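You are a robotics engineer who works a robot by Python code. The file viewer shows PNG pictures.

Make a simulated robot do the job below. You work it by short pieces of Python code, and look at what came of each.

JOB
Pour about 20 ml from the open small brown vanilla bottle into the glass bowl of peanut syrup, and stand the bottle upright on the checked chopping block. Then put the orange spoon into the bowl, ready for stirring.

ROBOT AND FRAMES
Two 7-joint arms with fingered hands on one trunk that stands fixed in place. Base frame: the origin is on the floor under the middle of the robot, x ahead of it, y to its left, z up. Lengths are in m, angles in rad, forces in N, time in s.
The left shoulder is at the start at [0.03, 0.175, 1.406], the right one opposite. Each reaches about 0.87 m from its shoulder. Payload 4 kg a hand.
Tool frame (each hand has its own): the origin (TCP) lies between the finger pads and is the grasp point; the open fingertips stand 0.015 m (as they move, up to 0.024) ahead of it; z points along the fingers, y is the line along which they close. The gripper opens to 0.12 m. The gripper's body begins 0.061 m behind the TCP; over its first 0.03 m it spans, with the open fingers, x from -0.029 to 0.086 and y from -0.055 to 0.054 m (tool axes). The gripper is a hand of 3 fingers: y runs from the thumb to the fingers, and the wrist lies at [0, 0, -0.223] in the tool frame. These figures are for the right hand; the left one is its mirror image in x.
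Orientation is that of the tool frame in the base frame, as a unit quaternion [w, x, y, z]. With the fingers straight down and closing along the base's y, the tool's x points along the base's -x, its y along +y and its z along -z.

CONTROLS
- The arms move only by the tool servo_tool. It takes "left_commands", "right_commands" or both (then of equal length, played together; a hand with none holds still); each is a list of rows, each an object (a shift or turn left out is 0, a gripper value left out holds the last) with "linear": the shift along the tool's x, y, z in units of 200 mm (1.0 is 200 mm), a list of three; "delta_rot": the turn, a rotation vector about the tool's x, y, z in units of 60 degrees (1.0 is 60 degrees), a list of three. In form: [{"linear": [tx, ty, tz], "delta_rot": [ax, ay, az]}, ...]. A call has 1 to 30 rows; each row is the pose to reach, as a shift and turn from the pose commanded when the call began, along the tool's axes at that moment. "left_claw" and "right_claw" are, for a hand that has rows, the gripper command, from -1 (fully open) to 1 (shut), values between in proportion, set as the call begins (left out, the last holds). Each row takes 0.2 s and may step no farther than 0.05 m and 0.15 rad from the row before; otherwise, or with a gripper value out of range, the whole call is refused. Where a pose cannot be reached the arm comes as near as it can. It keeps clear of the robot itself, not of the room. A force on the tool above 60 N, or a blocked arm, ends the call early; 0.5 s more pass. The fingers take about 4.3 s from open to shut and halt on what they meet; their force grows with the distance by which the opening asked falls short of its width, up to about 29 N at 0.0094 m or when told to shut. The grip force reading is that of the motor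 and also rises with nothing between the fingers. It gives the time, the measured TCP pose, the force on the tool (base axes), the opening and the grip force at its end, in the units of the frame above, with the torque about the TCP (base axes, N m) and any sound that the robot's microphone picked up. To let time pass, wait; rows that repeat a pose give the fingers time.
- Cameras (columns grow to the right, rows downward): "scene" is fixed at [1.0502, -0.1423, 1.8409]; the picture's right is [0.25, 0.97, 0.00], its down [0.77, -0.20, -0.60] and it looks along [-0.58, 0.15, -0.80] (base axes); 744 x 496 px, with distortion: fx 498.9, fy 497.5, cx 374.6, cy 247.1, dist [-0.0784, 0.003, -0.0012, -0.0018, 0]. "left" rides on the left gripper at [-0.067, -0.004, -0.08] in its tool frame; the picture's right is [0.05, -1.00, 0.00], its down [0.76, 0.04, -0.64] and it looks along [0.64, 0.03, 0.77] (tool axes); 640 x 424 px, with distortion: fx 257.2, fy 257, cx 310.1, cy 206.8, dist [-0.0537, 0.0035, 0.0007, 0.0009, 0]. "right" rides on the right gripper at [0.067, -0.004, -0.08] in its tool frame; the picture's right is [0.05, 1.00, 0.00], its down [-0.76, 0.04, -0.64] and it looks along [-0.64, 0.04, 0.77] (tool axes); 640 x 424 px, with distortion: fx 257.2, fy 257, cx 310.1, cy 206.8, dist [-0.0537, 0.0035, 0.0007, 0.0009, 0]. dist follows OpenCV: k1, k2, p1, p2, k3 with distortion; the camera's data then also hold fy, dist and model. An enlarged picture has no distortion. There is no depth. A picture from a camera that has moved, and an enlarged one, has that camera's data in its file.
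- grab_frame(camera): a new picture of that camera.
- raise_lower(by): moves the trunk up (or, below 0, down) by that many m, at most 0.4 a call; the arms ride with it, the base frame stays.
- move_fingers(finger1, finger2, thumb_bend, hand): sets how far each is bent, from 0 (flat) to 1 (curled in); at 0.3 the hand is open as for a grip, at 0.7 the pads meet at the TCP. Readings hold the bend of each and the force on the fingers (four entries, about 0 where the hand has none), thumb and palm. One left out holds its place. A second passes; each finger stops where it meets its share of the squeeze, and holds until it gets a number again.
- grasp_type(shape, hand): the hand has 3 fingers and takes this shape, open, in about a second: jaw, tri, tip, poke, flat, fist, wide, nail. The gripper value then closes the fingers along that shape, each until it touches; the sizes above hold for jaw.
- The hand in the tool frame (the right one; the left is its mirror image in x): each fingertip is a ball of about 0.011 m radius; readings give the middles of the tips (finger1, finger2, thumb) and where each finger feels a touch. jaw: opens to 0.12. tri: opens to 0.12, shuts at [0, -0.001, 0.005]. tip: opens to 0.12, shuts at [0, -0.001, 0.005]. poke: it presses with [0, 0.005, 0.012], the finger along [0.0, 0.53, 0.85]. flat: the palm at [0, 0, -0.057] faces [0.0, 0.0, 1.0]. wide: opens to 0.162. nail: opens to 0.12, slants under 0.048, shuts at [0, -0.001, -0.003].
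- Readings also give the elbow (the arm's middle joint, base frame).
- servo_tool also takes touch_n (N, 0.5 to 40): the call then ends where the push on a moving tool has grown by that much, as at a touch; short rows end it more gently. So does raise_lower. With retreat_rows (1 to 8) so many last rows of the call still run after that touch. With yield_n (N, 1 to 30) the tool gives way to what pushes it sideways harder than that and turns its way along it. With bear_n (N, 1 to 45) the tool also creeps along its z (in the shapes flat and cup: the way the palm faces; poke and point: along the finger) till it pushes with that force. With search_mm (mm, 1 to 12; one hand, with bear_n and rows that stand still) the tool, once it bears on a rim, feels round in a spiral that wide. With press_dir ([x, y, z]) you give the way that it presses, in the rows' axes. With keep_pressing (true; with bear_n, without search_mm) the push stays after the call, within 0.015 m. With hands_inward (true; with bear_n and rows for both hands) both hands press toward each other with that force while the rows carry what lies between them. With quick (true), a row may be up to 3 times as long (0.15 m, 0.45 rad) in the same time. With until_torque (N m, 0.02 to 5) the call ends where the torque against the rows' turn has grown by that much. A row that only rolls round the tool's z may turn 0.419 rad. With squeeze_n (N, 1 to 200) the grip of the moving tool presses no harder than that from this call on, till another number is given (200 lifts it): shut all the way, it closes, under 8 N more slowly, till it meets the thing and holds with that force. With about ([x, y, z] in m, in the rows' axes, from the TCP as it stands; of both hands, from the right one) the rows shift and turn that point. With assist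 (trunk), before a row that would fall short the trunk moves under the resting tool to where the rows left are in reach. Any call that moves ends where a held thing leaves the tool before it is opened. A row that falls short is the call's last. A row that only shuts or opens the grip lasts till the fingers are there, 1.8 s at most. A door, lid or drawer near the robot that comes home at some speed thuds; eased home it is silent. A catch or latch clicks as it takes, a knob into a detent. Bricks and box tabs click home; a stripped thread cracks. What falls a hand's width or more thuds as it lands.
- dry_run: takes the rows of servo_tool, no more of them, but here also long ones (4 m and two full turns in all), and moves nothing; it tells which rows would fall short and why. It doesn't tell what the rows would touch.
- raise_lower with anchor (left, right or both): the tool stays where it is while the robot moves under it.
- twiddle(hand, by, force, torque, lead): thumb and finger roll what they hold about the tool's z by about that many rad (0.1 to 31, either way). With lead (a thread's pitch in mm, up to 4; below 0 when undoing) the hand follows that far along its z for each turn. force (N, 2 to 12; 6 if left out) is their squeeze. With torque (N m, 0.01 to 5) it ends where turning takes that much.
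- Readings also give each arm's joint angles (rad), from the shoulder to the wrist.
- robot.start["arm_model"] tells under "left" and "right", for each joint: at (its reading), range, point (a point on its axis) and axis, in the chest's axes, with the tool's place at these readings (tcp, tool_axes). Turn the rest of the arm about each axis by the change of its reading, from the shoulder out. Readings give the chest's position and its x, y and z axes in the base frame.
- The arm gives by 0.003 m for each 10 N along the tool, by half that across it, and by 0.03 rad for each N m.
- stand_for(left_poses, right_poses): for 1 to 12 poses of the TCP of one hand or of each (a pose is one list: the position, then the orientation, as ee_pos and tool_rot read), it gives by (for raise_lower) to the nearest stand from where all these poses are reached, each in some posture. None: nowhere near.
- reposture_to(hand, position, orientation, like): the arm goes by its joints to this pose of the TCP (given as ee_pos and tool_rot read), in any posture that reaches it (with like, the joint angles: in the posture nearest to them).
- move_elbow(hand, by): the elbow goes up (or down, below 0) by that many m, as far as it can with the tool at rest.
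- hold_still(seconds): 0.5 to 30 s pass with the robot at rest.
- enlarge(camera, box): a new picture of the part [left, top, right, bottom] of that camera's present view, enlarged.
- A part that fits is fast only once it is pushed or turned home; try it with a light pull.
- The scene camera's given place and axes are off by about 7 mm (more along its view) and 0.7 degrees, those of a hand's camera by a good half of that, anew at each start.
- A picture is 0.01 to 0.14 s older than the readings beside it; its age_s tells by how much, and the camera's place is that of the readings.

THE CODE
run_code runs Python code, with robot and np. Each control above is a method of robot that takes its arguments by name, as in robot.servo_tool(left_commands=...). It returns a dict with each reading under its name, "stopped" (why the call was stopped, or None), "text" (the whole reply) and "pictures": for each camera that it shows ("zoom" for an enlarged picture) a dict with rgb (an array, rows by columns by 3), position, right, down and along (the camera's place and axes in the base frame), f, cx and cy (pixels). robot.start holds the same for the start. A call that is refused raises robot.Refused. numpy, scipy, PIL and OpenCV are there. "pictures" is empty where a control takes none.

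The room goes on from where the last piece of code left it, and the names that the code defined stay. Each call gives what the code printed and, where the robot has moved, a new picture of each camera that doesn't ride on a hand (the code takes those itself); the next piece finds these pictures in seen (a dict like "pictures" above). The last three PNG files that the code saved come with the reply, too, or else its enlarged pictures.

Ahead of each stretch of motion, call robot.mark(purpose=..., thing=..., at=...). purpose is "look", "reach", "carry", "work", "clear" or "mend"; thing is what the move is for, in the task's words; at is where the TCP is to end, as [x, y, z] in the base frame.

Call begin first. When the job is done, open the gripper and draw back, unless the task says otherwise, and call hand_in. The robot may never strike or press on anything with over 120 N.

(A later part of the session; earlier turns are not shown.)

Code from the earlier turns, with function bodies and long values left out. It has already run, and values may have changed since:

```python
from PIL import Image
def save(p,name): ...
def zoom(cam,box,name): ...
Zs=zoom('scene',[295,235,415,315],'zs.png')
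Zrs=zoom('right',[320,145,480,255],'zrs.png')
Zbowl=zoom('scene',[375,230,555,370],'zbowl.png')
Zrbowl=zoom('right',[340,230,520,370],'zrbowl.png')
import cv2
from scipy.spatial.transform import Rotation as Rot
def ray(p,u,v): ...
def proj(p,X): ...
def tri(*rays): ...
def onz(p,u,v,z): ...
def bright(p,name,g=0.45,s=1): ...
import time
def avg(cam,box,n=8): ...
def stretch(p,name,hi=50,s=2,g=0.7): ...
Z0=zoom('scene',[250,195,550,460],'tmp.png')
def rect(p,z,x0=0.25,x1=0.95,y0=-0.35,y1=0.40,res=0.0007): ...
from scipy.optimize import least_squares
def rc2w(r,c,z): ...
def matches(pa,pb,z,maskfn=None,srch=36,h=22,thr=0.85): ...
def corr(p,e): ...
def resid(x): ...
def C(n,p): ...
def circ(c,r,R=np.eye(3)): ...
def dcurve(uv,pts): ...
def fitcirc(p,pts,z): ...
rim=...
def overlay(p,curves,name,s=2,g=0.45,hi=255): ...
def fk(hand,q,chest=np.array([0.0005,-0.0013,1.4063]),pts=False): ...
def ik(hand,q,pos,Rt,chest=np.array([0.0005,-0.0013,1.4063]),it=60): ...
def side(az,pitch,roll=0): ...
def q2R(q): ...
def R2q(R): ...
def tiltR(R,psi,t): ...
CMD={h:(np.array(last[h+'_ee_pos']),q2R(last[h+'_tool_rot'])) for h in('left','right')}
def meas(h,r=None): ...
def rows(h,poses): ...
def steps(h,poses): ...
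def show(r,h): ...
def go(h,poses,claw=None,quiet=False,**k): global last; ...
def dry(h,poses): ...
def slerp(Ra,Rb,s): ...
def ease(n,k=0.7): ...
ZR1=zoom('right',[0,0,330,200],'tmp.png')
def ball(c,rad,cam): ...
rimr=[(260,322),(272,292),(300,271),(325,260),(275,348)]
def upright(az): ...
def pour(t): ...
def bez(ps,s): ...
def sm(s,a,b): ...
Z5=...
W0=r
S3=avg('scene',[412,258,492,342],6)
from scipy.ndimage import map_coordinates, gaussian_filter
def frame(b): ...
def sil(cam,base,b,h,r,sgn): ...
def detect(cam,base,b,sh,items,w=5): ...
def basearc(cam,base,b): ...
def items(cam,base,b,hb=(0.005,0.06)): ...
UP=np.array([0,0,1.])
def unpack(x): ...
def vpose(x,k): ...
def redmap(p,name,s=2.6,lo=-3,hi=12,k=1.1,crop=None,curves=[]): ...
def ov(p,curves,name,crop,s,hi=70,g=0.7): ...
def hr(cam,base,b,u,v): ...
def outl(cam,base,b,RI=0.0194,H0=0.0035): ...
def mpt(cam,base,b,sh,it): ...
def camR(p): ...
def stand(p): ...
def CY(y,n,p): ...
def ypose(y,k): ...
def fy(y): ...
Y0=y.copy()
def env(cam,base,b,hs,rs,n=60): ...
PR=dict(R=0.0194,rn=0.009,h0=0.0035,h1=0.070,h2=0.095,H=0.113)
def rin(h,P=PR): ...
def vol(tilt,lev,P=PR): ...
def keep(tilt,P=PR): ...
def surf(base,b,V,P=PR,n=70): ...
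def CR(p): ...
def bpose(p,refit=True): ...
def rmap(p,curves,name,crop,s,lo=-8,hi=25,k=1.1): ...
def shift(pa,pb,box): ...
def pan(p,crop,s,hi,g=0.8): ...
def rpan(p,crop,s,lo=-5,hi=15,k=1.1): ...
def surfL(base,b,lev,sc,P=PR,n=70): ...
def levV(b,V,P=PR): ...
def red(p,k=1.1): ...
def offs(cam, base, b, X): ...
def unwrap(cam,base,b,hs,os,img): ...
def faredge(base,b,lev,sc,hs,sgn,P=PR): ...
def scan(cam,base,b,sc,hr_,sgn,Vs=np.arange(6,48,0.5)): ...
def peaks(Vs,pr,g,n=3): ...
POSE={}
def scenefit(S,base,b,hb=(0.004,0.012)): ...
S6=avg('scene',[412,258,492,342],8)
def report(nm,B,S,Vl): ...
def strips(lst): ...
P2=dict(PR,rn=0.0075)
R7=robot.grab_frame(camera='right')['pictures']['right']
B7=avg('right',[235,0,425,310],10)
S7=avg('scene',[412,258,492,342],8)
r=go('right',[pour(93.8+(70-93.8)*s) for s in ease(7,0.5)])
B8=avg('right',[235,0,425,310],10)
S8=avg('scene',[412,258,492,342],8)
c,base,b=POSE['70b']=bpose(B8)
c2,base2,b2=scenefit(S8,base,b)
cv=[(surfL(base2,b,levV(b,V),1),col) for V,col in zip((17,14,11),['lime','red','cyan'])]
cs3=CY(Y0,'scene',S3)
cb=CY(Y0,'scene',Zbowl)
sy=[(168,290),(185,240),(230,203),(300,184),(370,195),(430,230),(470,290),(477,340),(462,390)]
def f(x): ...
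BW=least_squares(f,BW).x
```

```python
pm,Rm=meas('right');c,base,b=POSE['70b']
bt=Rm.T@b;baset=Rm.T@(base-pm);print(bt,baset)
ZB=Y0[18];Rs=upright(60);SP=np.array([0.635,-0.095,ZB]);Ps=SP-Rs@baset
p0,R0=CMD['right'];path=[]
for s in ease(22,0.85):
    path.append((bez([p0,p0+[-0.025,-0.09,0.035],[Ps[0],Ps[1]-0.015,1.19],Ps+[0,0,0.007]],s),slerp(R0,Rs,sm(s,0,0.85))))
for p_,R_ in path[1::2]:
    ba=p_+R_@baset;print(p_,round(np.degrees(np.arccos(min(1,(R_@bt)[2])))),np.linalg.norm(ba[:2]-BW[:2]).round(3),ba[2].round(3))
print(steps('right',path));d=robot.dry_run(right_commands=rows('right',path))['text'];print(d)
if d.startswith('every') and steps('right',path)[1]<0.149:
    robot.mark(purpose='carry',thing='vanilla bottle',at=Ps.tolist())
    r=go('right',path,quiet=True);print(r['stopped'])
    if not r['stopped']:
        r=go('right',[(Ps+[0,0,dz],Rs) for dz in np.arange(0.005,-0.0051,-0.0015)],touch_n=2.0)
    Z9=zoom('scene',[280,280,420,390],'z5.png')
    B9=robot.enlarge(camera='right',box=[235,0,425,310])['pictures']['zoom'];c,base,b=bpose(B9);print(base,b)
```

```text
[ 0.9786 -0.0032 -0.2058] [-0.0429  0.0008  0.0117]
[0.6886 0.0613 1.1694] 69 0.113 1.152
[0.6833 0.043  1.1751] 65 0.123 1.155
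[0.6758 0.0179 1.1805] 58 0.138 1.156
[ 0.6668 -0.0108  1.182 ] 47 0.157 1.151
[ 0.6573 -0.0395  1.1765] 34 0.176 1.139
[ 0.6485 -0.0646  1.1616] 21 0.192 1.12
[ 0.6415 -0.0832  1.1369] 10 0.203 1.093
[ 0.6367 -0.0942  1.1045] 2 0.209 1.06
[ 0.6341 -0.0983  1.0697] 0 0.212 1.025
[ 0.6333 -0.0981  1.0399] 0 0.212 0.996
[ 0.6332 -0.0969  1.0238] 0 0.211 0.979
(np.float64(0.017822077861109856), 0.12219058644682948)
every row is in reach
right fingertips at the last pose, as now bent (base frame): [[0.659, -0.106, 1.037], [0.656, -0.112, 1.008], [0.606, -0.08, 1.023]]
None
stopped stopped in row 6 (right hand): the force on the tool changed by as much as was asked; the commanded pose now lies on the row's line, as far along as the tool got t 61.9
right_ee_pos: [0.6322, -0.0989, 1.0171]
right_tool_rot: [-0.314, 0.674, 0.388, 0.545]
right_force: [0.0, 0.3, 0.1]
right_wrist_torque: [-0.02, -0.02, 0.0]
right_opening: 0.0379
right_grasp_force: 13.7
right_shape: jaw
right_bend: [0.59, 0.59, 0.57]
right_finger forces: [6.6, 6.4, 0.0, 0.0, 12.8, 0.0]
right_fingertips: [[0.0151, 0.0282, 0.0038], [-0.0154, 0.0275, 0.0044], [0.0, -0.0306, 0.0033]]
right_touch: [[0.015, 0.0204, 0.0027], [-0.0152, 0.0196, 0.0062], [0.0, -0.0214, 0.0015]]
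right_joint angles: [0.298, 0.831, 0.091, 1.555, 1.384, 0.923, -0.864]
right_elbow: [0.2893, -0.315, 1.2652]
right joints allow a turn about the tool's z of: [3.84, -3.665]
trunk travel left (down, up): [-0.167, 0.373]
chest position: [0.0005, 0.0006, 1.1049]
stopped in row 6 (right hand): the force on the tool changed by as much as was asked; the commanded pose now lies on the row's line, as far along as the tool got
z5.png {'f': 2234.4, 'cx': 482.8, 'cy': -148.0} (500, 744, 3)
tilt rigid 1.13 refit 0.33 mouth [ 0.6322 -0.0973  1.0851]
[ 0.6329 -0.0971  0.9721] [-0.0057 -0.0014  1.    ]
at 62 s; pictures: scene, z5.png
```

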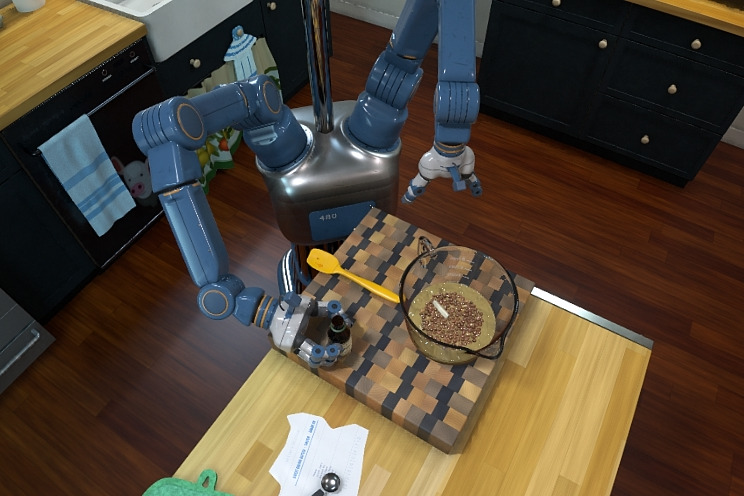

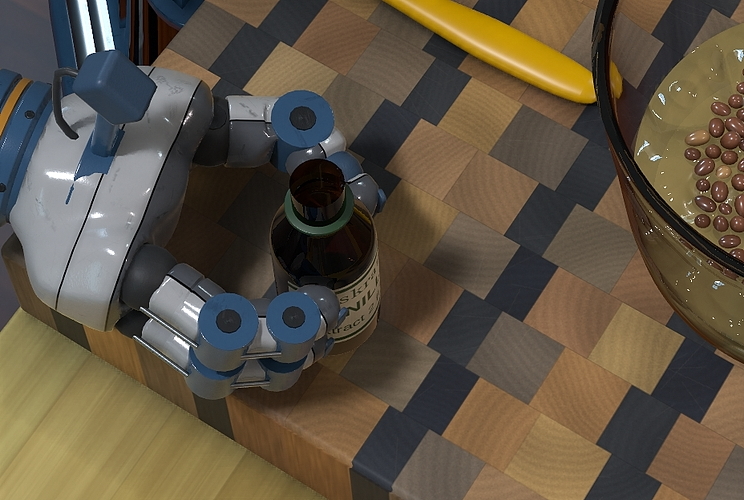

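```python
R9=robot.grab_frame(camera='right')['pictures']['right']
def omask(p):
    h=cv2.cvtColor(np.clip(p['rgb'],0,255).astype(np.uint8),cv2.COLOR_RGB2HSV)
    m=((h[...,0]>16)&(h[...,0]<30)&(h[...,1]>175)&(h[...,2]>50)).astype(np.uint8)
    m=cv2.morphologyEx(m,cv2.MORPH_CLOSE,np.ones((5,5),np.uint8));n,l,st,_=cv2.connectedComponentsWithStats(m)
    from scipy.ndimage import binary_fill_holes
    return binary_fill_holes(l==1+st[1:,4].argmax()).astype(float)
cs_=CY(Y0,'scene',Zs);cr_=CY(Y0,'right',Zrs);cl_=CY(Y0,'right',ZR1)
end=tri(ray(cs_,684,398),ray(cr_,404,387));tip=tri(ray(cs_,86,122),ray(cr_,126,86));print(end,tip)
sd_=end[0]-tip[0];sd_[2]=0;Ls=np.linalg.norm(sd_);sd_/=Ls;sn_=np.array([sd_[1],-sd_[0],0]);print(Ls,np.degrees(np.arctan2(sd_[1],sd_[0])))
vs=[(c_,omask(c_)) for c_ in(cs_,cr_,cl_)]
ls=np.arange(-0.04,0.0401,0.00025);zs=np.arange(0.965,1.005,0.00025);LL,ZZ=np.meshgrid(ls,zs[::-1]);tiles=[]
for a in (0.01,0.03,0.045,0.06,0.075,0.09,0.105,0.125,0.15,0.17,0.19,0.21):
    W=end[0]*[1,1,0]-a*sd_+LL.ravel()[:,None]*sn_+ZZ.ravel()[:,None]*UP;ins=[]
    for c_,m in vs:
        uv=proj(c_,W);ins.append(map_coordinates(m,[uv[:,1],uv[:,0]],order=1,cval=1).reshape(LL.shape)>0.5)
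    al=np.all(ins,0)
    if al.any():print(a,(LL[al].min()*1000).round(1),(LL[al].max()*1000).round(1),ZZ[al].min().round(4),ZZ[al].max().round(4),'mid',(LL[al].mean()*1000).round(1),ZZ[al].mean().round(4))
    t=np.stack(ins,2)*255;t[np.abs(ZZ-ZB)<0.00013]=128;tiles.append(t)
Image.fromarray(np.vstack([np.hstack(tiles[i:i+3]) for i in range(0,12,3)]).astype(np.uint8)).save('s1.png')
bright(R9,'r1.png',0.8,1.5)
Zbw2=zoom('scene',[375,230,555,370],'zbowl.png')
```

```text
(array([0.5613, 0.0464, 0.9788]), [0.004664824340566625, 0.0046648243405665955]) (array([ 0.4022, -0.1178,  0.9783]), [0.0004732519394121408, 0.00047325193941218254])
0.22866854271168227 45.914299761911096
0.01 -3.0 27.8 0.9672 1.0047 mid 10.8 0.9879
0.03 -7.0 28.5 0.969 1.0047 mid 3.6 0.9817
0.045 -7.7 13.8 0.9682 1.0005 mid 2.8 0.9817
0.06 -8.2 13.8 0.9692 1.0012 mid 2.9 0.982
0.075 -7.2 12.5 0.9702 1.001 mid 3.2 0.9828
0.09 -6.2 11.0 0.9702 0.9992 mid 3.0 0.9811
0.105 -5.2 9.5 0.9715 0.9962 mid 2.3 0.9791
0.125 -4.5 8.5 0.9712 0.9837 mid 1.8 0.9775
0.15 -10.2 9.3 0.967 1.004 mid -0.3 0.9766
0.17 -19.7 21.8 0.965 1.0047 mid -2.3 0.9835
0.19 -22.7 24.5 0.965 1.0047 mid -0.5 0.9854
0.21 -21.7 22.8 0.965 1.0047 mid 1.4 0.9838
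zbowl.png {'f': 1746.9, 'cx': 49.4, 'cy': 60.5} (500, 744, 3)
at 62 s; pictures: s1.png, r1.png, zbowl.png
```

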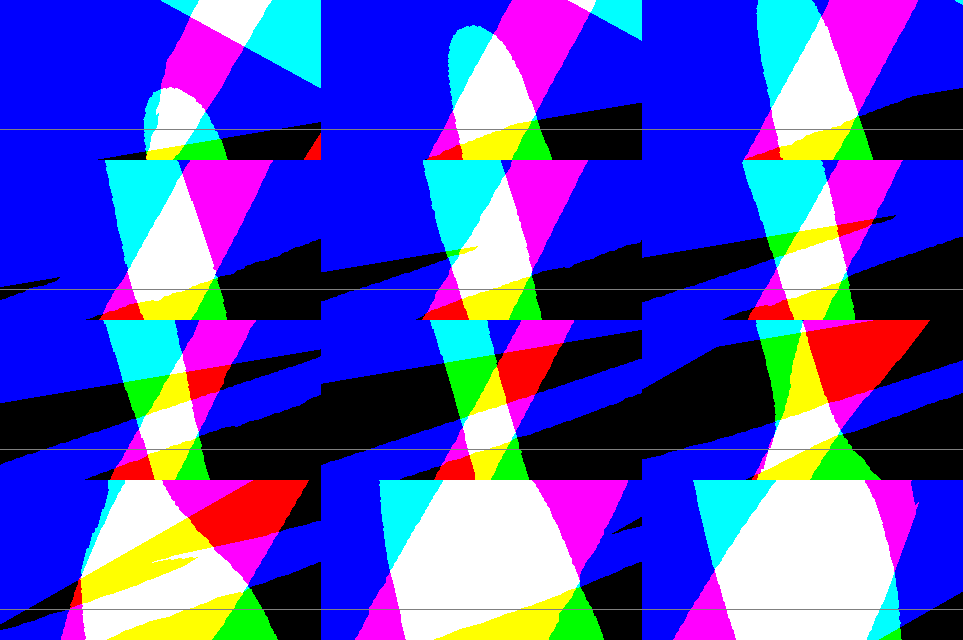

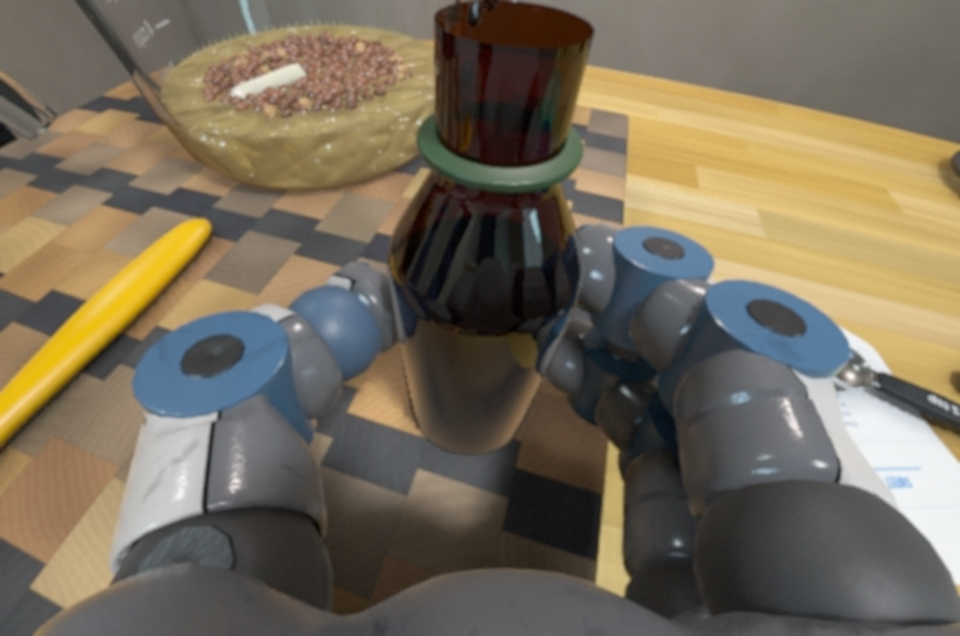

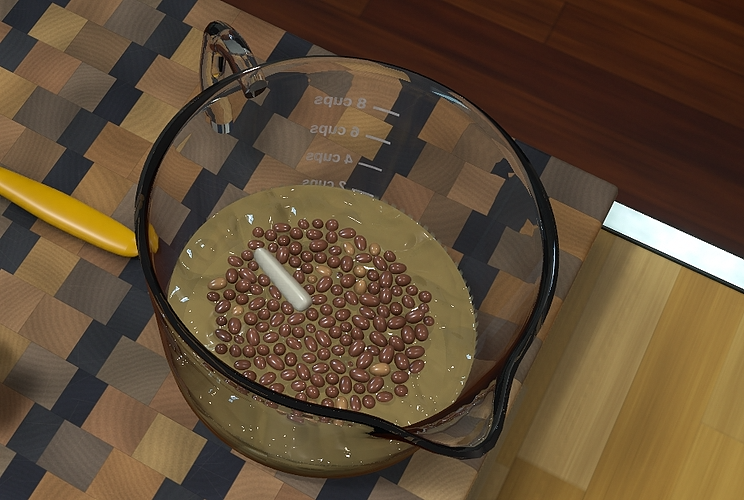

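```python
c9=CR(R9)
end=tri(ray(c9,207/1.5,223/1.5),ray(cr_,402,386));print(end, onz(cs_,686,398,0.9785))
print('butter',tri(ray(c9,234/1.5,93/1.5),ray(cb,259,253)),tri(ray(c9,302/1.5,71/1.5),ray(cb,304,303)))
pm,Rm=meas('right',W0);c5=CY(Y0,'scene',Z5)
for uv in[(72,205),(40,247),(112,299),(143,265),(62,240)]:
    o,d=ray(c5,*uv);o=Rm.T@(o-pm);d=Rm.T@d
    print(uv,[o+d*(yy-o[1])/d[1] for yy in(-0.015,0,0.015)])
# handle centre line from three silhouettes
vs2=[(c_,omask(c_)) for c_ in(cs_,cr_,c9)];E0=np.array([0.5613,0.0464,0])
for a in (0.02,0.045,0.06,0.075,0.09):
    W=E0-a*sd_+LL.ravel()[:,None]*sn_+ZZ.ravel()[:,None]*UP
    al=np.all([map_coordinates(m,proj(c_,W)[:,::-1].T,order=1,cval=1).reshape(LL.shape)>0.5 for c_,m in vs2],0)&(ZZ>ZB)
    print(a,(LL[al].min()*1000).round(1),(LL[al].max()*1000).round(1),ZZ[al].min().round(4),ZZ[al].max().round(4),'mid',(LL[al].mean()*1000).round(1),ZZ[al].mean().round(4))
Zp=zoom('right',[40,0,310,150],'tmp.png')
ov(CR(Zp),[(circ([BW[0],BW[1],z],r_),col) for z,r_,col in[(1.01,0.083,'cyan'),(0.985,0.079,'lime'),(0.977,0.07,'red')]],'o1.png',(0,0,640,422),2,hi=200)
Zl=zoom('scene',[385,240,445,305],'z5.png')
```

```text
(array([0.5632, 0.0416, 0.9752]), [0.0006934153006053287, 0.0006934153006053603]) [0.5591 0.0517 0.9785]
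butter (array([0.5967, 0.0963, 1.0099]), [0.0001624220868811145, 0.00016242208688101834]) (array([0.6347, 0.1087, 1.0114]), [0.0018124943675123148, 0.0018124943675123294])
(72, 205) [array([-0.026 , -0.015 , -0.1042]), array([-0.0305,  0.    , -0.1102]), array([-0.0349,  0.015 , -0.1162])]
(40, 247) [array([-0.0459, -0.015 , -0.104 ]), array([-0.0499, -0.    , -0.1099]), array([-0.0539,  0.015 , -0.1159])]
(112, 299) [array([-0.0412, -0.015 , -0.0687]), array([-0.0453,  0.    , -0.0755]), array([-0.0495,  0.015 , -0.0822])]
(143, 265) [array([-0.0235, -0.015 , -0.0671]), array([-0.028 ,  0.    , -0.0739]), array([-0.0325,  0.015 , -0.0807])]
(62, 240) [array([-0.0382, -0.015 , -0.0988]), array([-0.0424,  0.    , -0.1049]), array([-0.0466,  0.015 , -0.111 ])]
0.02 -6.0 13.0 0.9725 0.9865 mid 4.0 0.9778
0.045 -7.7 13.8 0.9725 0.9897 mid 4.0 0.9788
0.06 -8.2 13.8 0.9725 0.9905 mid 3.9 0.979
0.075 -7.2 12.5 0.9725 0.9897 mid 3.9 0.9789
0.09 -6.2 10.8 0.9725 0.9887 mid 3.3 0.9786
tmp.png {'f': 545.1, 'cx': 640.1, 'cy': 516.8} (422, 640, 3)
z5.png {'f': 3815.0, 'cx': 62.0, 'cy': 54.3} (500, 744, 3)
at 62 s; pictures: tmp.png, o1.png, z5.png
```

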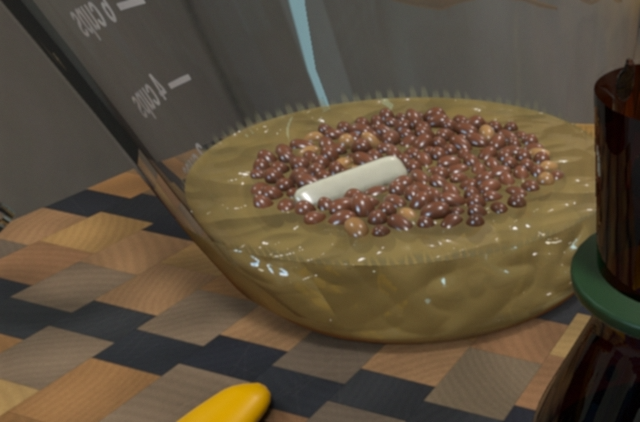

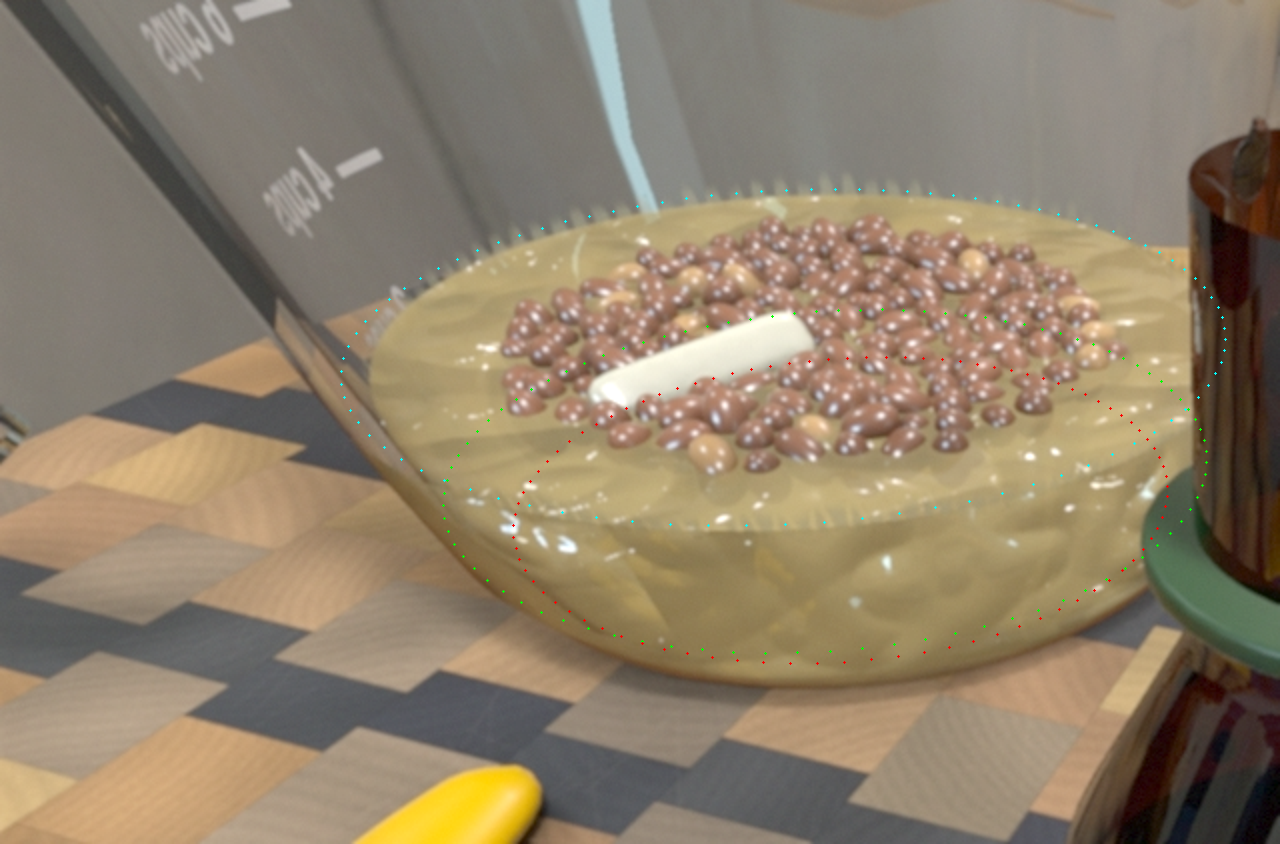

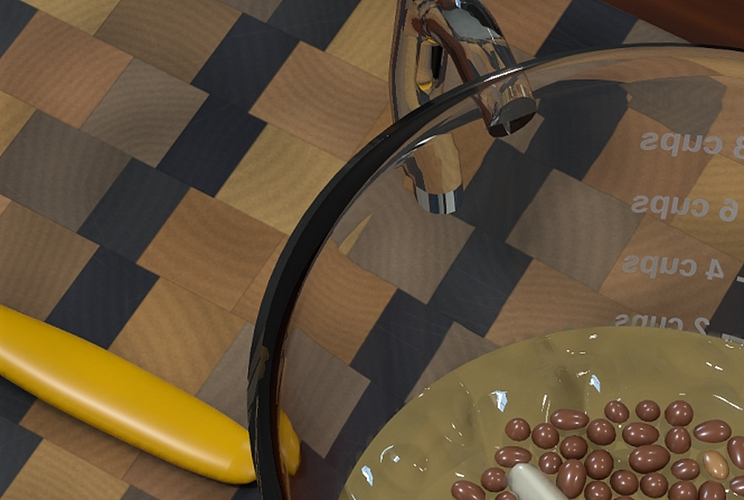

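```python
def down(az,lean=0):
    a=np.radians(az);x=np.array([np.cos(a),np.sin(a),0]);z=-UP;R=np.stack([x,np.cross(z,x),z],1)
    return R@Rot.from_rotvec([0,np.radians(lean),0]).as_matrix()
AZS=np.degrees(np.arctan2(sd_[1],sd_[0]))-1.0
G=E0-0.07*sd_+0.0035*sn_;G[2]=ZB+0.012;RG=down(AZS);print(G,down(AZS,36)[:,0])
def handpts(op):
    yt=op/2+0.011;yj=0.046+op*0.25;L=[]
    for x_ in(-0.015,0.015): L+=[(x_,yt,0.005,0.012),(x_,yt+0.012,-0.007,0.016),(x_,yj,-0.031,0.018),(x_,0.042,-0.06,0.016),(x_,0.042,-0.09,0.018)]
    L+=[(0,-yt,0.003,0.012),(0,-yt-0.01,-0.009,0.013),(0,-yj,-0.031,0.018),(0,-0.042,-0.06,0.016),(0,-0.04,-0.09,0.022)]
    L+=[(-0.07,-0.004,-0.078,0.021),(0.033,0,-0.08,0.018),(0.036,0,-0.105,0.018),(0,0,-0.09,0.035),(0,0,-0.135,0.04),(0,0,-0.175,0.05),(0,0,-0.223,0.06)]
    return np.array(L)
tt=np.linspace(0,2*np.pi,120)
BOWL=np.vstack([np.stack([BW[0]+r_*np.cos(tt),BW[1]+r_*np.sin(tt),z+0*tt,0.004+0*tt],1) for z,r_ in zip(np.linspace(0.98,1.102,14),np.linspace(0.081,0.1013,14))])
BOWL=np.vstack([BOWL,[[BW[0]-r_*0.992,BW[1]-r_*0.125,z,0.009] for r_ in np.linspace(0.1,0.148,6) for z in(1.03,1.06,1.09)],[[0.765,0.134,1.1,0.012],[0.75,0.115,1.1,0.01],[0.745,0.15,1.1,0.01]]])
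BOT=np.array([[0.633,-0.097,z,0.022] for z in(0.99,1.02,1.05,1.075)])
def clear(p,R,op,O=BOWL):
    H=handpts(op);W=p+H[:,:3]@R.T;D=np.linalg.norm(W[:,None]-O[None,:,:3],axis=2)-H[:,3:4]-O[None,:,3];return round(float(D.min()),3),int(D.min(1).argmin())
CMD['left']=meas('left');CMD['right']=(np.r_[Ps[:2],meas('right')[0][2]],Rs)
pl,Rl=CMD['left'];PRE=G+[0,0,0.05]-0.008*sd_;N=22
lp=[(bez([pl,[0.375,0.07,1.10],[0.45,-0.035,1.11],PRE],s),slerp(Rl,RG,s)) for s in ease(N,0.6)]
print([clear(*q,max(0.035,0.12-0.0056*i)) for i,q in enumerate(lp)],min(clear(*q,0.06,BOT) for q in lp),steps('left',lp))
pr_,Rr=CMD['right'];RE=np.array([0.545,-0.25,1.15])
rp=[(bez([pr_,pr_-0.1*Rr[:,2],RE-[0,0,0.05],RE],s),Rr) for s in ease(N,0.6)]
print(robot.dry_run(left_commands=rows('left',lp),right_commands=rows('right',rp))['text'])
RF=down(-42,36);PF=np.array([BW[0]+0.05*np.cos(np.radians(-42)),BW[1]+0.05*np.sin(np.radians(-42)),1.085])
dry('left',lp[1::2]+[(G,RG),(G+[0,0,0.2],RG),(PF+[0,0,0.12],RF),(PF,RF)])
```

```text
[ 0.5151 -0.0063  0.9844] [0.5729 0.5712 0.5878]
[(0.07, 15), (0.064, 15), (0.059, 15), (0.056, 15), (0.058, 15), (0.058, 1), (0.036, 1), (0.017, 1), (0.009, 1), (0.015, 6), (0.016, 6), (0.027, 6), (0.042, 6), (0.044, 7), (0.045, 7), (0.047, 7), (0.049, 7), (0.052, 7), (0.048, 16), (0.04, 16), (0.033, 16), (0.028, 16)] (0.048, 7) (np.float64(0.01630097416866919), 0.13905235458983037)
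every row is in reach
left fingertips at the last pose, as now bent (base frame): [[0.548, -0.073, 1.03], [0.569, -0.052, 1.03], [0.458, 0.039, 1.032]]
right fingertips at the last pose, as now bent (base frame): [[0.571, -0.259, 1.166], [0.568, -0.265, 1.135], [0.519, -0.234, 1.151]]
(np.float64(0.19999999999999996), 1.6176156033985591)
left hand would fall short: row 14, 15 (row 14: joint 6 at its end (1 is at the shoulder); short by 0.147 m and 3.7 rad; another posture of the arm reaches the last pose; with assist the robot looks for a place from which the rows are in reach)
left fingertips at the last pose, as now bent (base frame): [[0.622, 0.036, 1.073], [0.64, 0.02, 1.091], [0.726, 0.135, 1.083]]
at 62 s; pictures: scene
```

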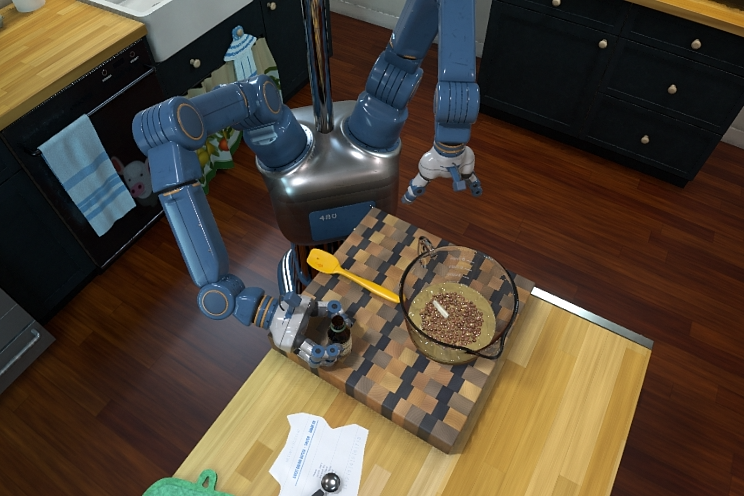

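```python
def rows(h,poses):
    p0,R0=CMD[h];out=[];prev=np.zeros(3)
    for p,R in poses:
        v=Rot.from_matrix(R0.T@R).as_rotvec();n=np.linalg.norm(v)
        if n>1e-6:
            v2=v*(n-2*np.pi)/n
            if np.linalg.norm(v2-prev)<np.linalg.norm(v-prev):v=v2
        prev=v;out.append({'linear':(R0.T@(p-p0)/0.2).tolist(),'delta_rot':(v/np.radians(60)).tolist()})
    return out
lp=[(bez([pl,[0.345,0.06,1.10],[0.44,-0.045,1.11],PRE],s),slerp(Rl,RG,s)) for s in ease(N,0.6)]
print([clear(*q,max(0.035,0.12-0.0056*i))[0] for i,q in enumerate(lp)],min(clear(*q,0.06,BOT) for q in lp),steps('left',lp))
for az in(-42,60):
    RF=down(az,36);PF=np.array([BW[0]+0.05*np.cos(np.radians(az)),BW[1]+0.05*np.sin(np.radians(az)),1.085]);print(az,clear(PF,RF,0.04))
    dry('left',lp[1::2]+[(G,RG),(G+[0,0,0.17],RG),((G+PF)/2+[0,0,0.17],slerp(RG,RF,.5)),(PF+[0,0,0.12],RF),(PF,RF)])
```

```text
[0.07, 0.065, 0.061, 0.06, 0.064, 0.064, 0.045, 0.03, 0.025, 0.032, 0.031, 0.039, 0.051, 0.056, 0.056, 0.056, 0.056, 0.057, 0.052, 0.042, 0.034, 0.028] (0.048, 7) (np.float64(0.01664210940574815), 0.13905235458983037)
-42 (0.008, 6)
(np.float64(0.16999999999999993), 0.8088078016992798)
every row is in reach
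left fingertips at the last pose, as now bent (base frame): [[0.622, 0.036, 1.073], [0.64, 0.02, 1.091], [0.726, 0.135, 1.083]]
60 (0.008, 6)
(np.float64(0.16999999999999993), 0.3397830521757262)
left hand would fall short: row 15 (row 15: the arm is stretched; short by 0.013 m and 0.035 rad; another posture of the arm reaches the last pose; with assist the robot looks for a place from which the rows are in reach)
left fingertips at the last pose, as now bent (base frame): [[0.721, 0.116, 1.073], [0.734, 0.137, 1.091], [0.603, 0.197, 1.083]]
at 62 s; pictures: scene
```

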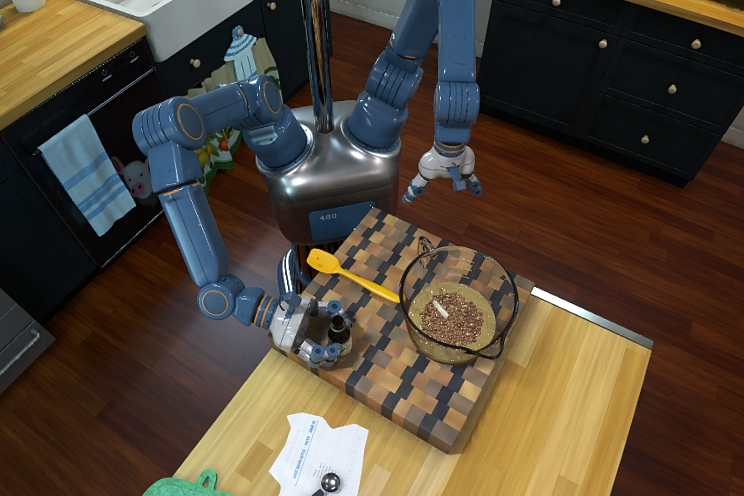

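```python
robot.mark(purpose='clear',thing='vanilla bottle',at=RE.tolist())
r=go('right',[CMD['right']],claw=-0.15,quiet=True);print(r['stopped'],r['right_opening'],r['right_finger forces'],r['right_ee_pos'])
if r['right_opening']>0.06:
    rp=[(bez([pr_,pr_-0.1*Rr[:,2],RE-[0,0,0.05],RE],s),Rr) for s in ease(10,0.8)]
    r=go('right',rp,quiet=True);print(r['stopped'])
    robot.mark(purpose='reach',thing='orange spoon',at=G.tolist())
    r=robot.grasp_type(shape='nail',hand='left');last=r;print(r['left_fingertips'])
    CMD['left']=meas('left')
    r=go('left',lp,claw=1-2*0.034/0.12)
    L1=robot.grab_frame(camera='left')['pictures']['left'];bright(L1,'l1.png',0.8,1.7)
    R10=robot.grab_frame(camera='right')['pictures']['right'];bright(R10,'r1.png',0.8,1.7)
    Z10=zoom('scene',[280,170,480,380],'z5.png')
```

```text
None 0.0676 [0.0, 0.0, 0.0, 0.1, 0.0, 0.0] [0.6321, -0.0987, 1.0167]
None
[[-0.0149, 0.071, 0.0046], [0.0149, 0.0709, 0.0048], [-0.0005, -0.073, 0.0024]]
stopped None t 71.5
left_ee_pos: [0.5077, -0.0123, 1.0351]
left_tool_rot: [-0.003, 0.923, 0.384, -0.001]
left_force: [0.6, -0.2, 0.9]
left_wrist_torque: [-0.03, 0.0, -0.04]
left_opening: 0.0332
left_grasp_force: 0.0
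left_shape: nail
left_bend: [0.64, 0.64, 0.52]
left_finger forces: [0.1, 0.1, 0.0, 0.0, 0.0, 0.0]
left_fingertips: [[-0.0147, 0.0273, -0.0023], [0.0151, 0.0271, -0.0037], [-0.0004, -0.0296, -0.0049]]
left_joint angles: [-0.41, 0.756, 0.058, 1.398, -0.386, 1.182, -0.145]
left_elbow: [0.2659, 0.1517, 1.3446]
left joints allow a turn about the tool's z of: [3.142, -4.014]
trunk travel left (down, up): [-0.167, 0.373]
chest position: [0.0005, 0.0005, 1.1049]
z5.png {'f': 1174.4, 'cx': 358.6, 'cy': 182.9} (500, 744, 3)
at 72 s; pictures: scene, l1.png, r1.png, z5.png
```

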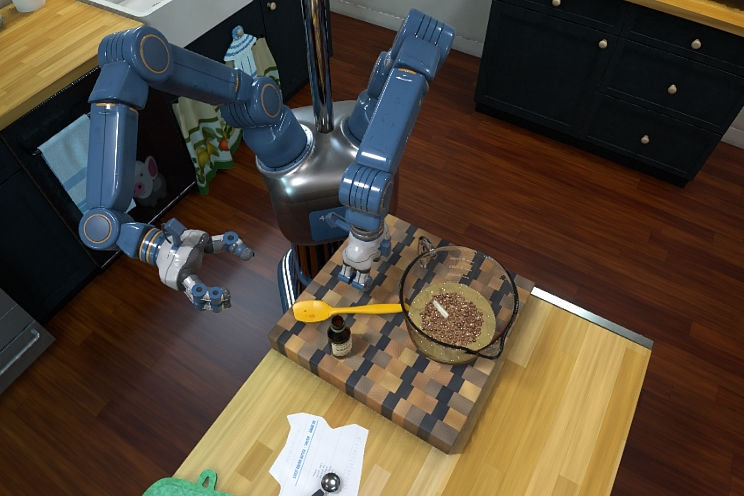

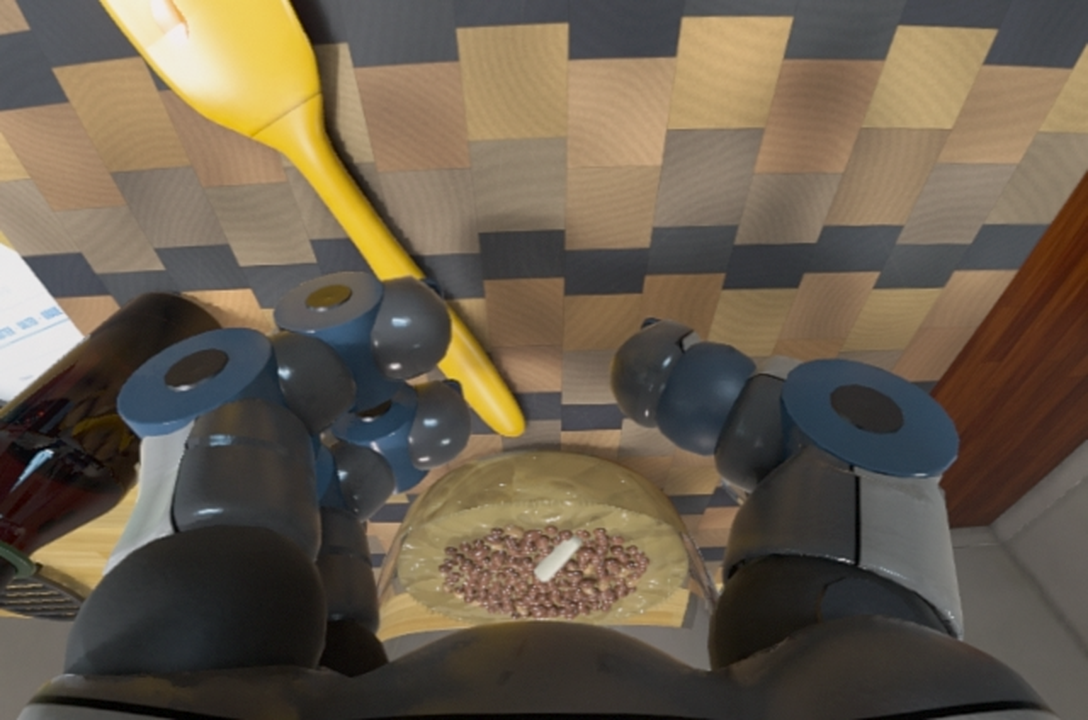

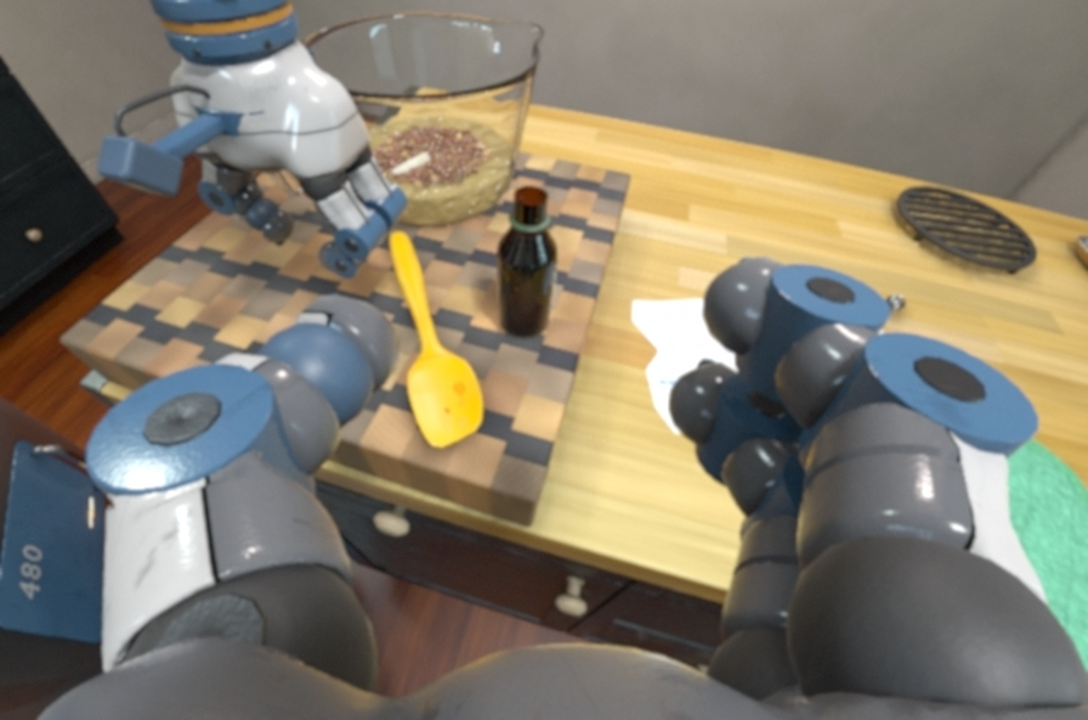

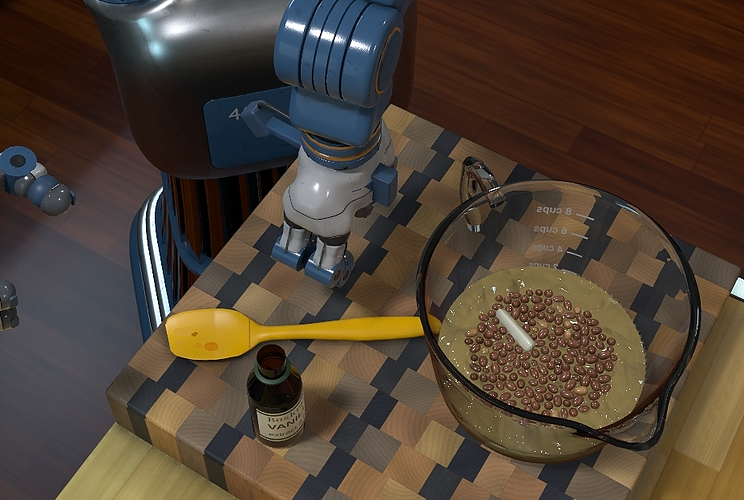

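```python
Zs2=zoom('scene',[288,270,412,352],'zs.png');Zrs2=zoom('right',[180,100,360,275],'zrs.png')
ML=matches(Z0,L1,ZB,thr=0.92,srch=25);MR=matches(Z0,Zrs2,ZB,thr=0.92,srch=25);print(len(ML),len(MR))
cz=CY(Y0,'scene',Z0)
def localise(n,p,M):
    W=np.array([onz(cz,*m[0],ZB) for m in M]);U=np.array([m[1] for m in M]);q=C(n,p)
    s=least_squares(lambda e:np.r_[(proj(corr(q,e),W)-U).ravel(),e/np.array([.003]*3+[.006]*3)],np.zeros(6),loss='cauchy',x_scale=0.001)
    print(n,s.x*1000,np.median(np.abs(s.fun)));return corr(q,s.x),s.x
cL,eL=localise('left',L1,ML);cR,eR=localise('right',Zrs2,MR);cS=CY(Y0,'scene',Zs2)
ims=[rect(c_,ZB+0.006,0.45,0.70,-0.22,0.10,0.0003) for c_ in(cS,cL)]
Image.fromarray(np.vstack(ims)).save('s1.png')
```

```text
zs.png {'f': 2978.7, 'cx': 519.5, 'cy': -134.5} (500, 744, 3)
zrs.png {'f': 606.4, 'cx': 417.9, 'cy': 258.5} (422, 640, 3)
12 21
left [ 1.2667 -2.097  -4.8349  2.5117 -1.9501 -1.5354] 0.3160529756741397
right [-0.3074 -0.1717 -0.1526  0.8417 -0.658   0.7107] 0.13807200791188484
at 72 s; pictures: zs.png, zrs.png, s1.png
```

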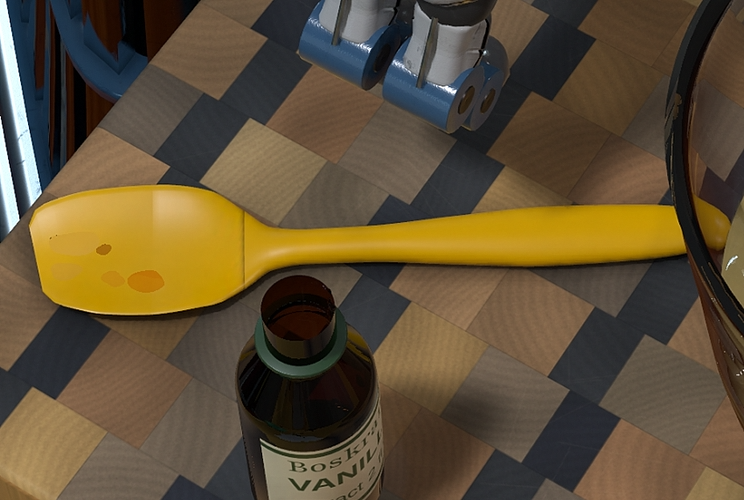

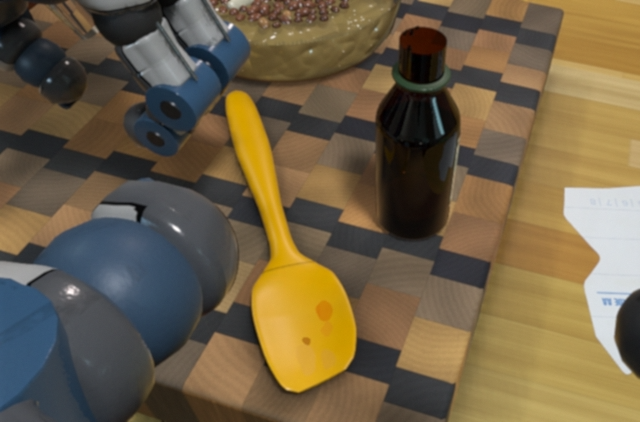

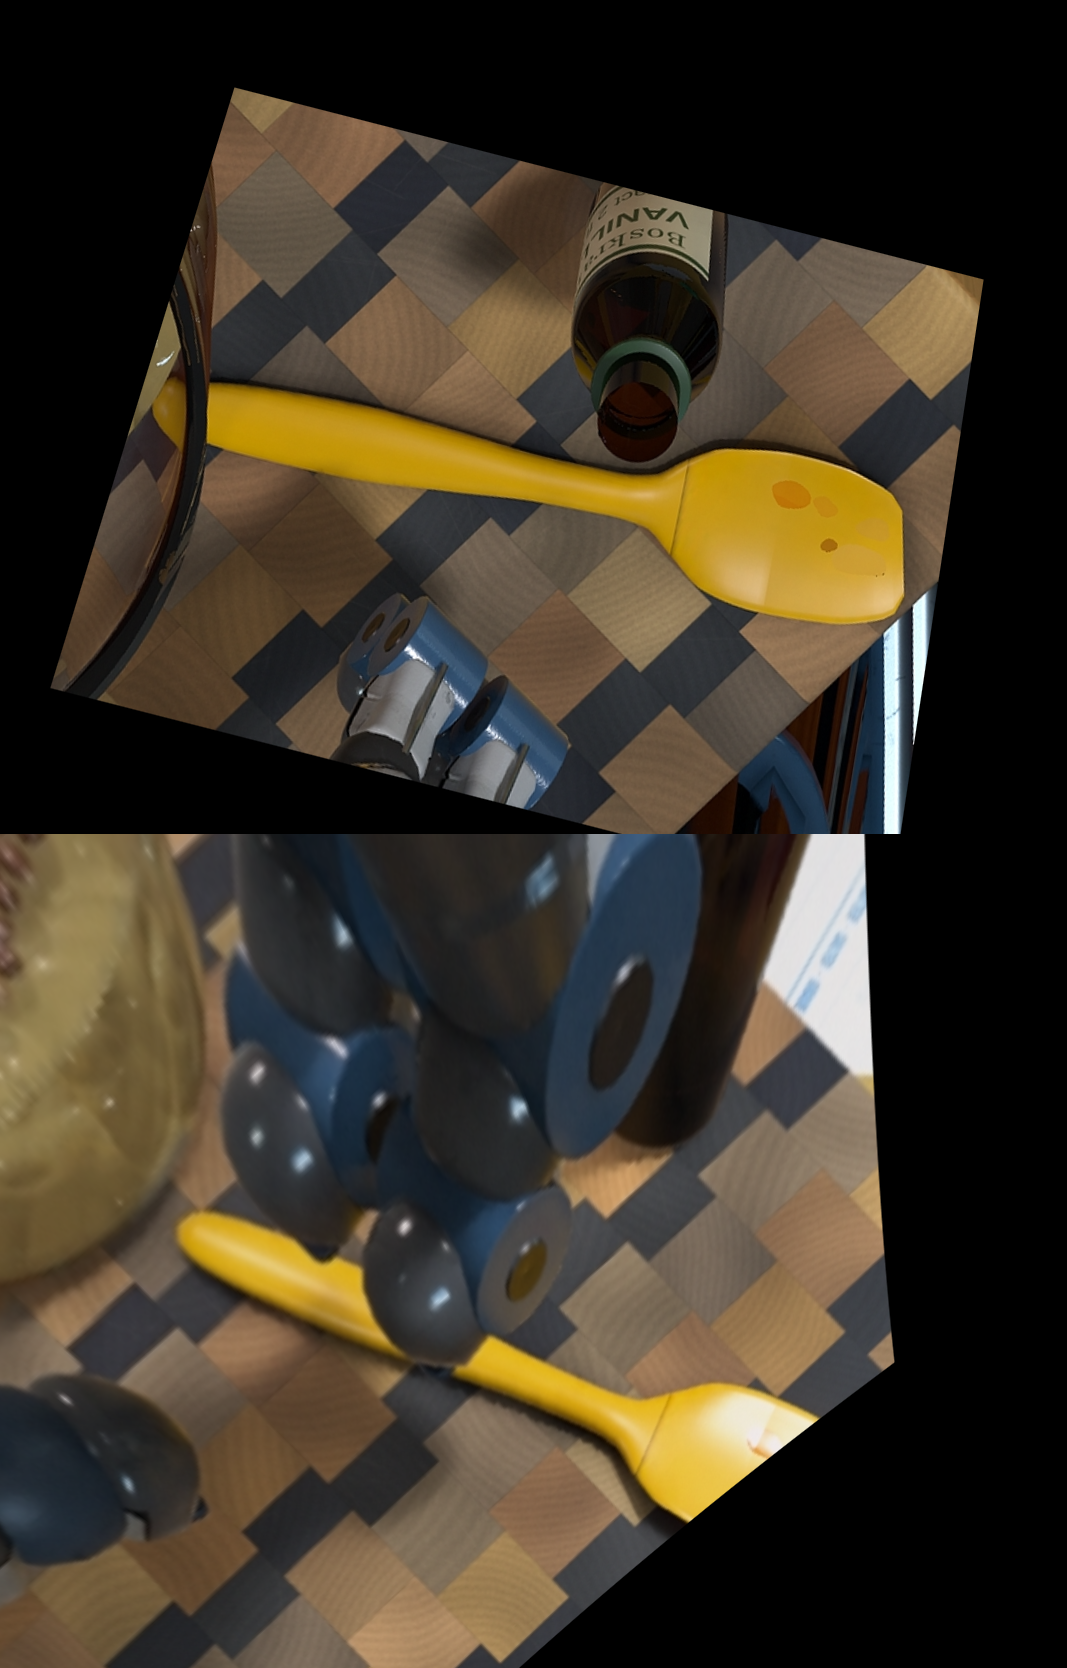

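```python
L2=robot.grab_frame(camera='left')['pictures']['left'];Zs3=robot.enlarge(camera='scene',box=[288,270,412,352])['pictures']['zoom']
print(shift(Zs2,Zs3,(20,180,260,320)),L1['position'],L2['position'])
ML=matches(Z0,L2,ZB,thr=0.9,srch=25);print(len(ML));cL,eL=localise('left',L2,ML);cS=CY(Y0,'scene',Zs3)
ims=[rect(c_,ZB+0.006,0.47,0.67,-0.22,0.10,0.0003) for c_ in(cS,cL,cR)]
bright(L2,'l1.png',0.8,1.7)
Image.fromarray(np.vstack(ims)).save('s1.png')
for im in ims:
    m=omask({'rgb':im});o=[]
    for col in(250,300,350,400,450,500,550,600):
        rr_=np.nonzero(m[:,col])[0]
        if len(rr_):o.append((round(0.10-col*0.0003,4),round(float(0.67-rr_.mean()*0.0003),4),round(len(rr_)*0.3,1)))
    cc_=np.nonzero(m.any(0))[0];print(o,0.1-cc_.min()*0.0003,0.1-cc_.max()*0.0003)
print('bottle',tri(ray(cS,298,308),ray(cR,424,42)))
```

```text
(array([ 0.005, -0.   ]), 0.9999) [ 0.4589 -0.0583  1.1127] [ 0.459  -0.0582  1.1127]
15
left [ 1.5176 -2.0453 -4.8867  3.1045 -2.0695 -2.5987] 0.26744100958650563
[(0.025, 0.5737, 21.3), (0.01, 0.5709, 22.8), (-0.005, 0.5679, 23.4), (-0.02, 0.5652, 21.6), (-0.035, 0.562, 18.9), (-0.05, 0.559, 15.9), (-0.065, 0.5559, 13.8), (-0.08, 0.5529, 13.8)] 0.03820000000000001 -0.1712
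[(-0.065, 0.5572, 13.5), (-0.08, 0.5551, 14.1)] -0.056599999999999984 -0.16699999999999995
[(0.025, 0.5722, 20.1), (0.01, 0.5698, 21.3), (-0.005, 0.5677, 21.9), (-0.02, 0.5655, 21.0), (-0.035, 0.5631, 18.0), (-0.05, 0.561, 15.0), (-0.065, 0.5586, 13.2), (-0.08, 0.556, 12.3)] 0.04810000000000001 -0.17449999999999996
bottle (array([ 0.6312, -0.0972,  1.0842]), [0.0004285542305234632, 0.0004285542305234801])
at 72 s; pictures: l1.png
```

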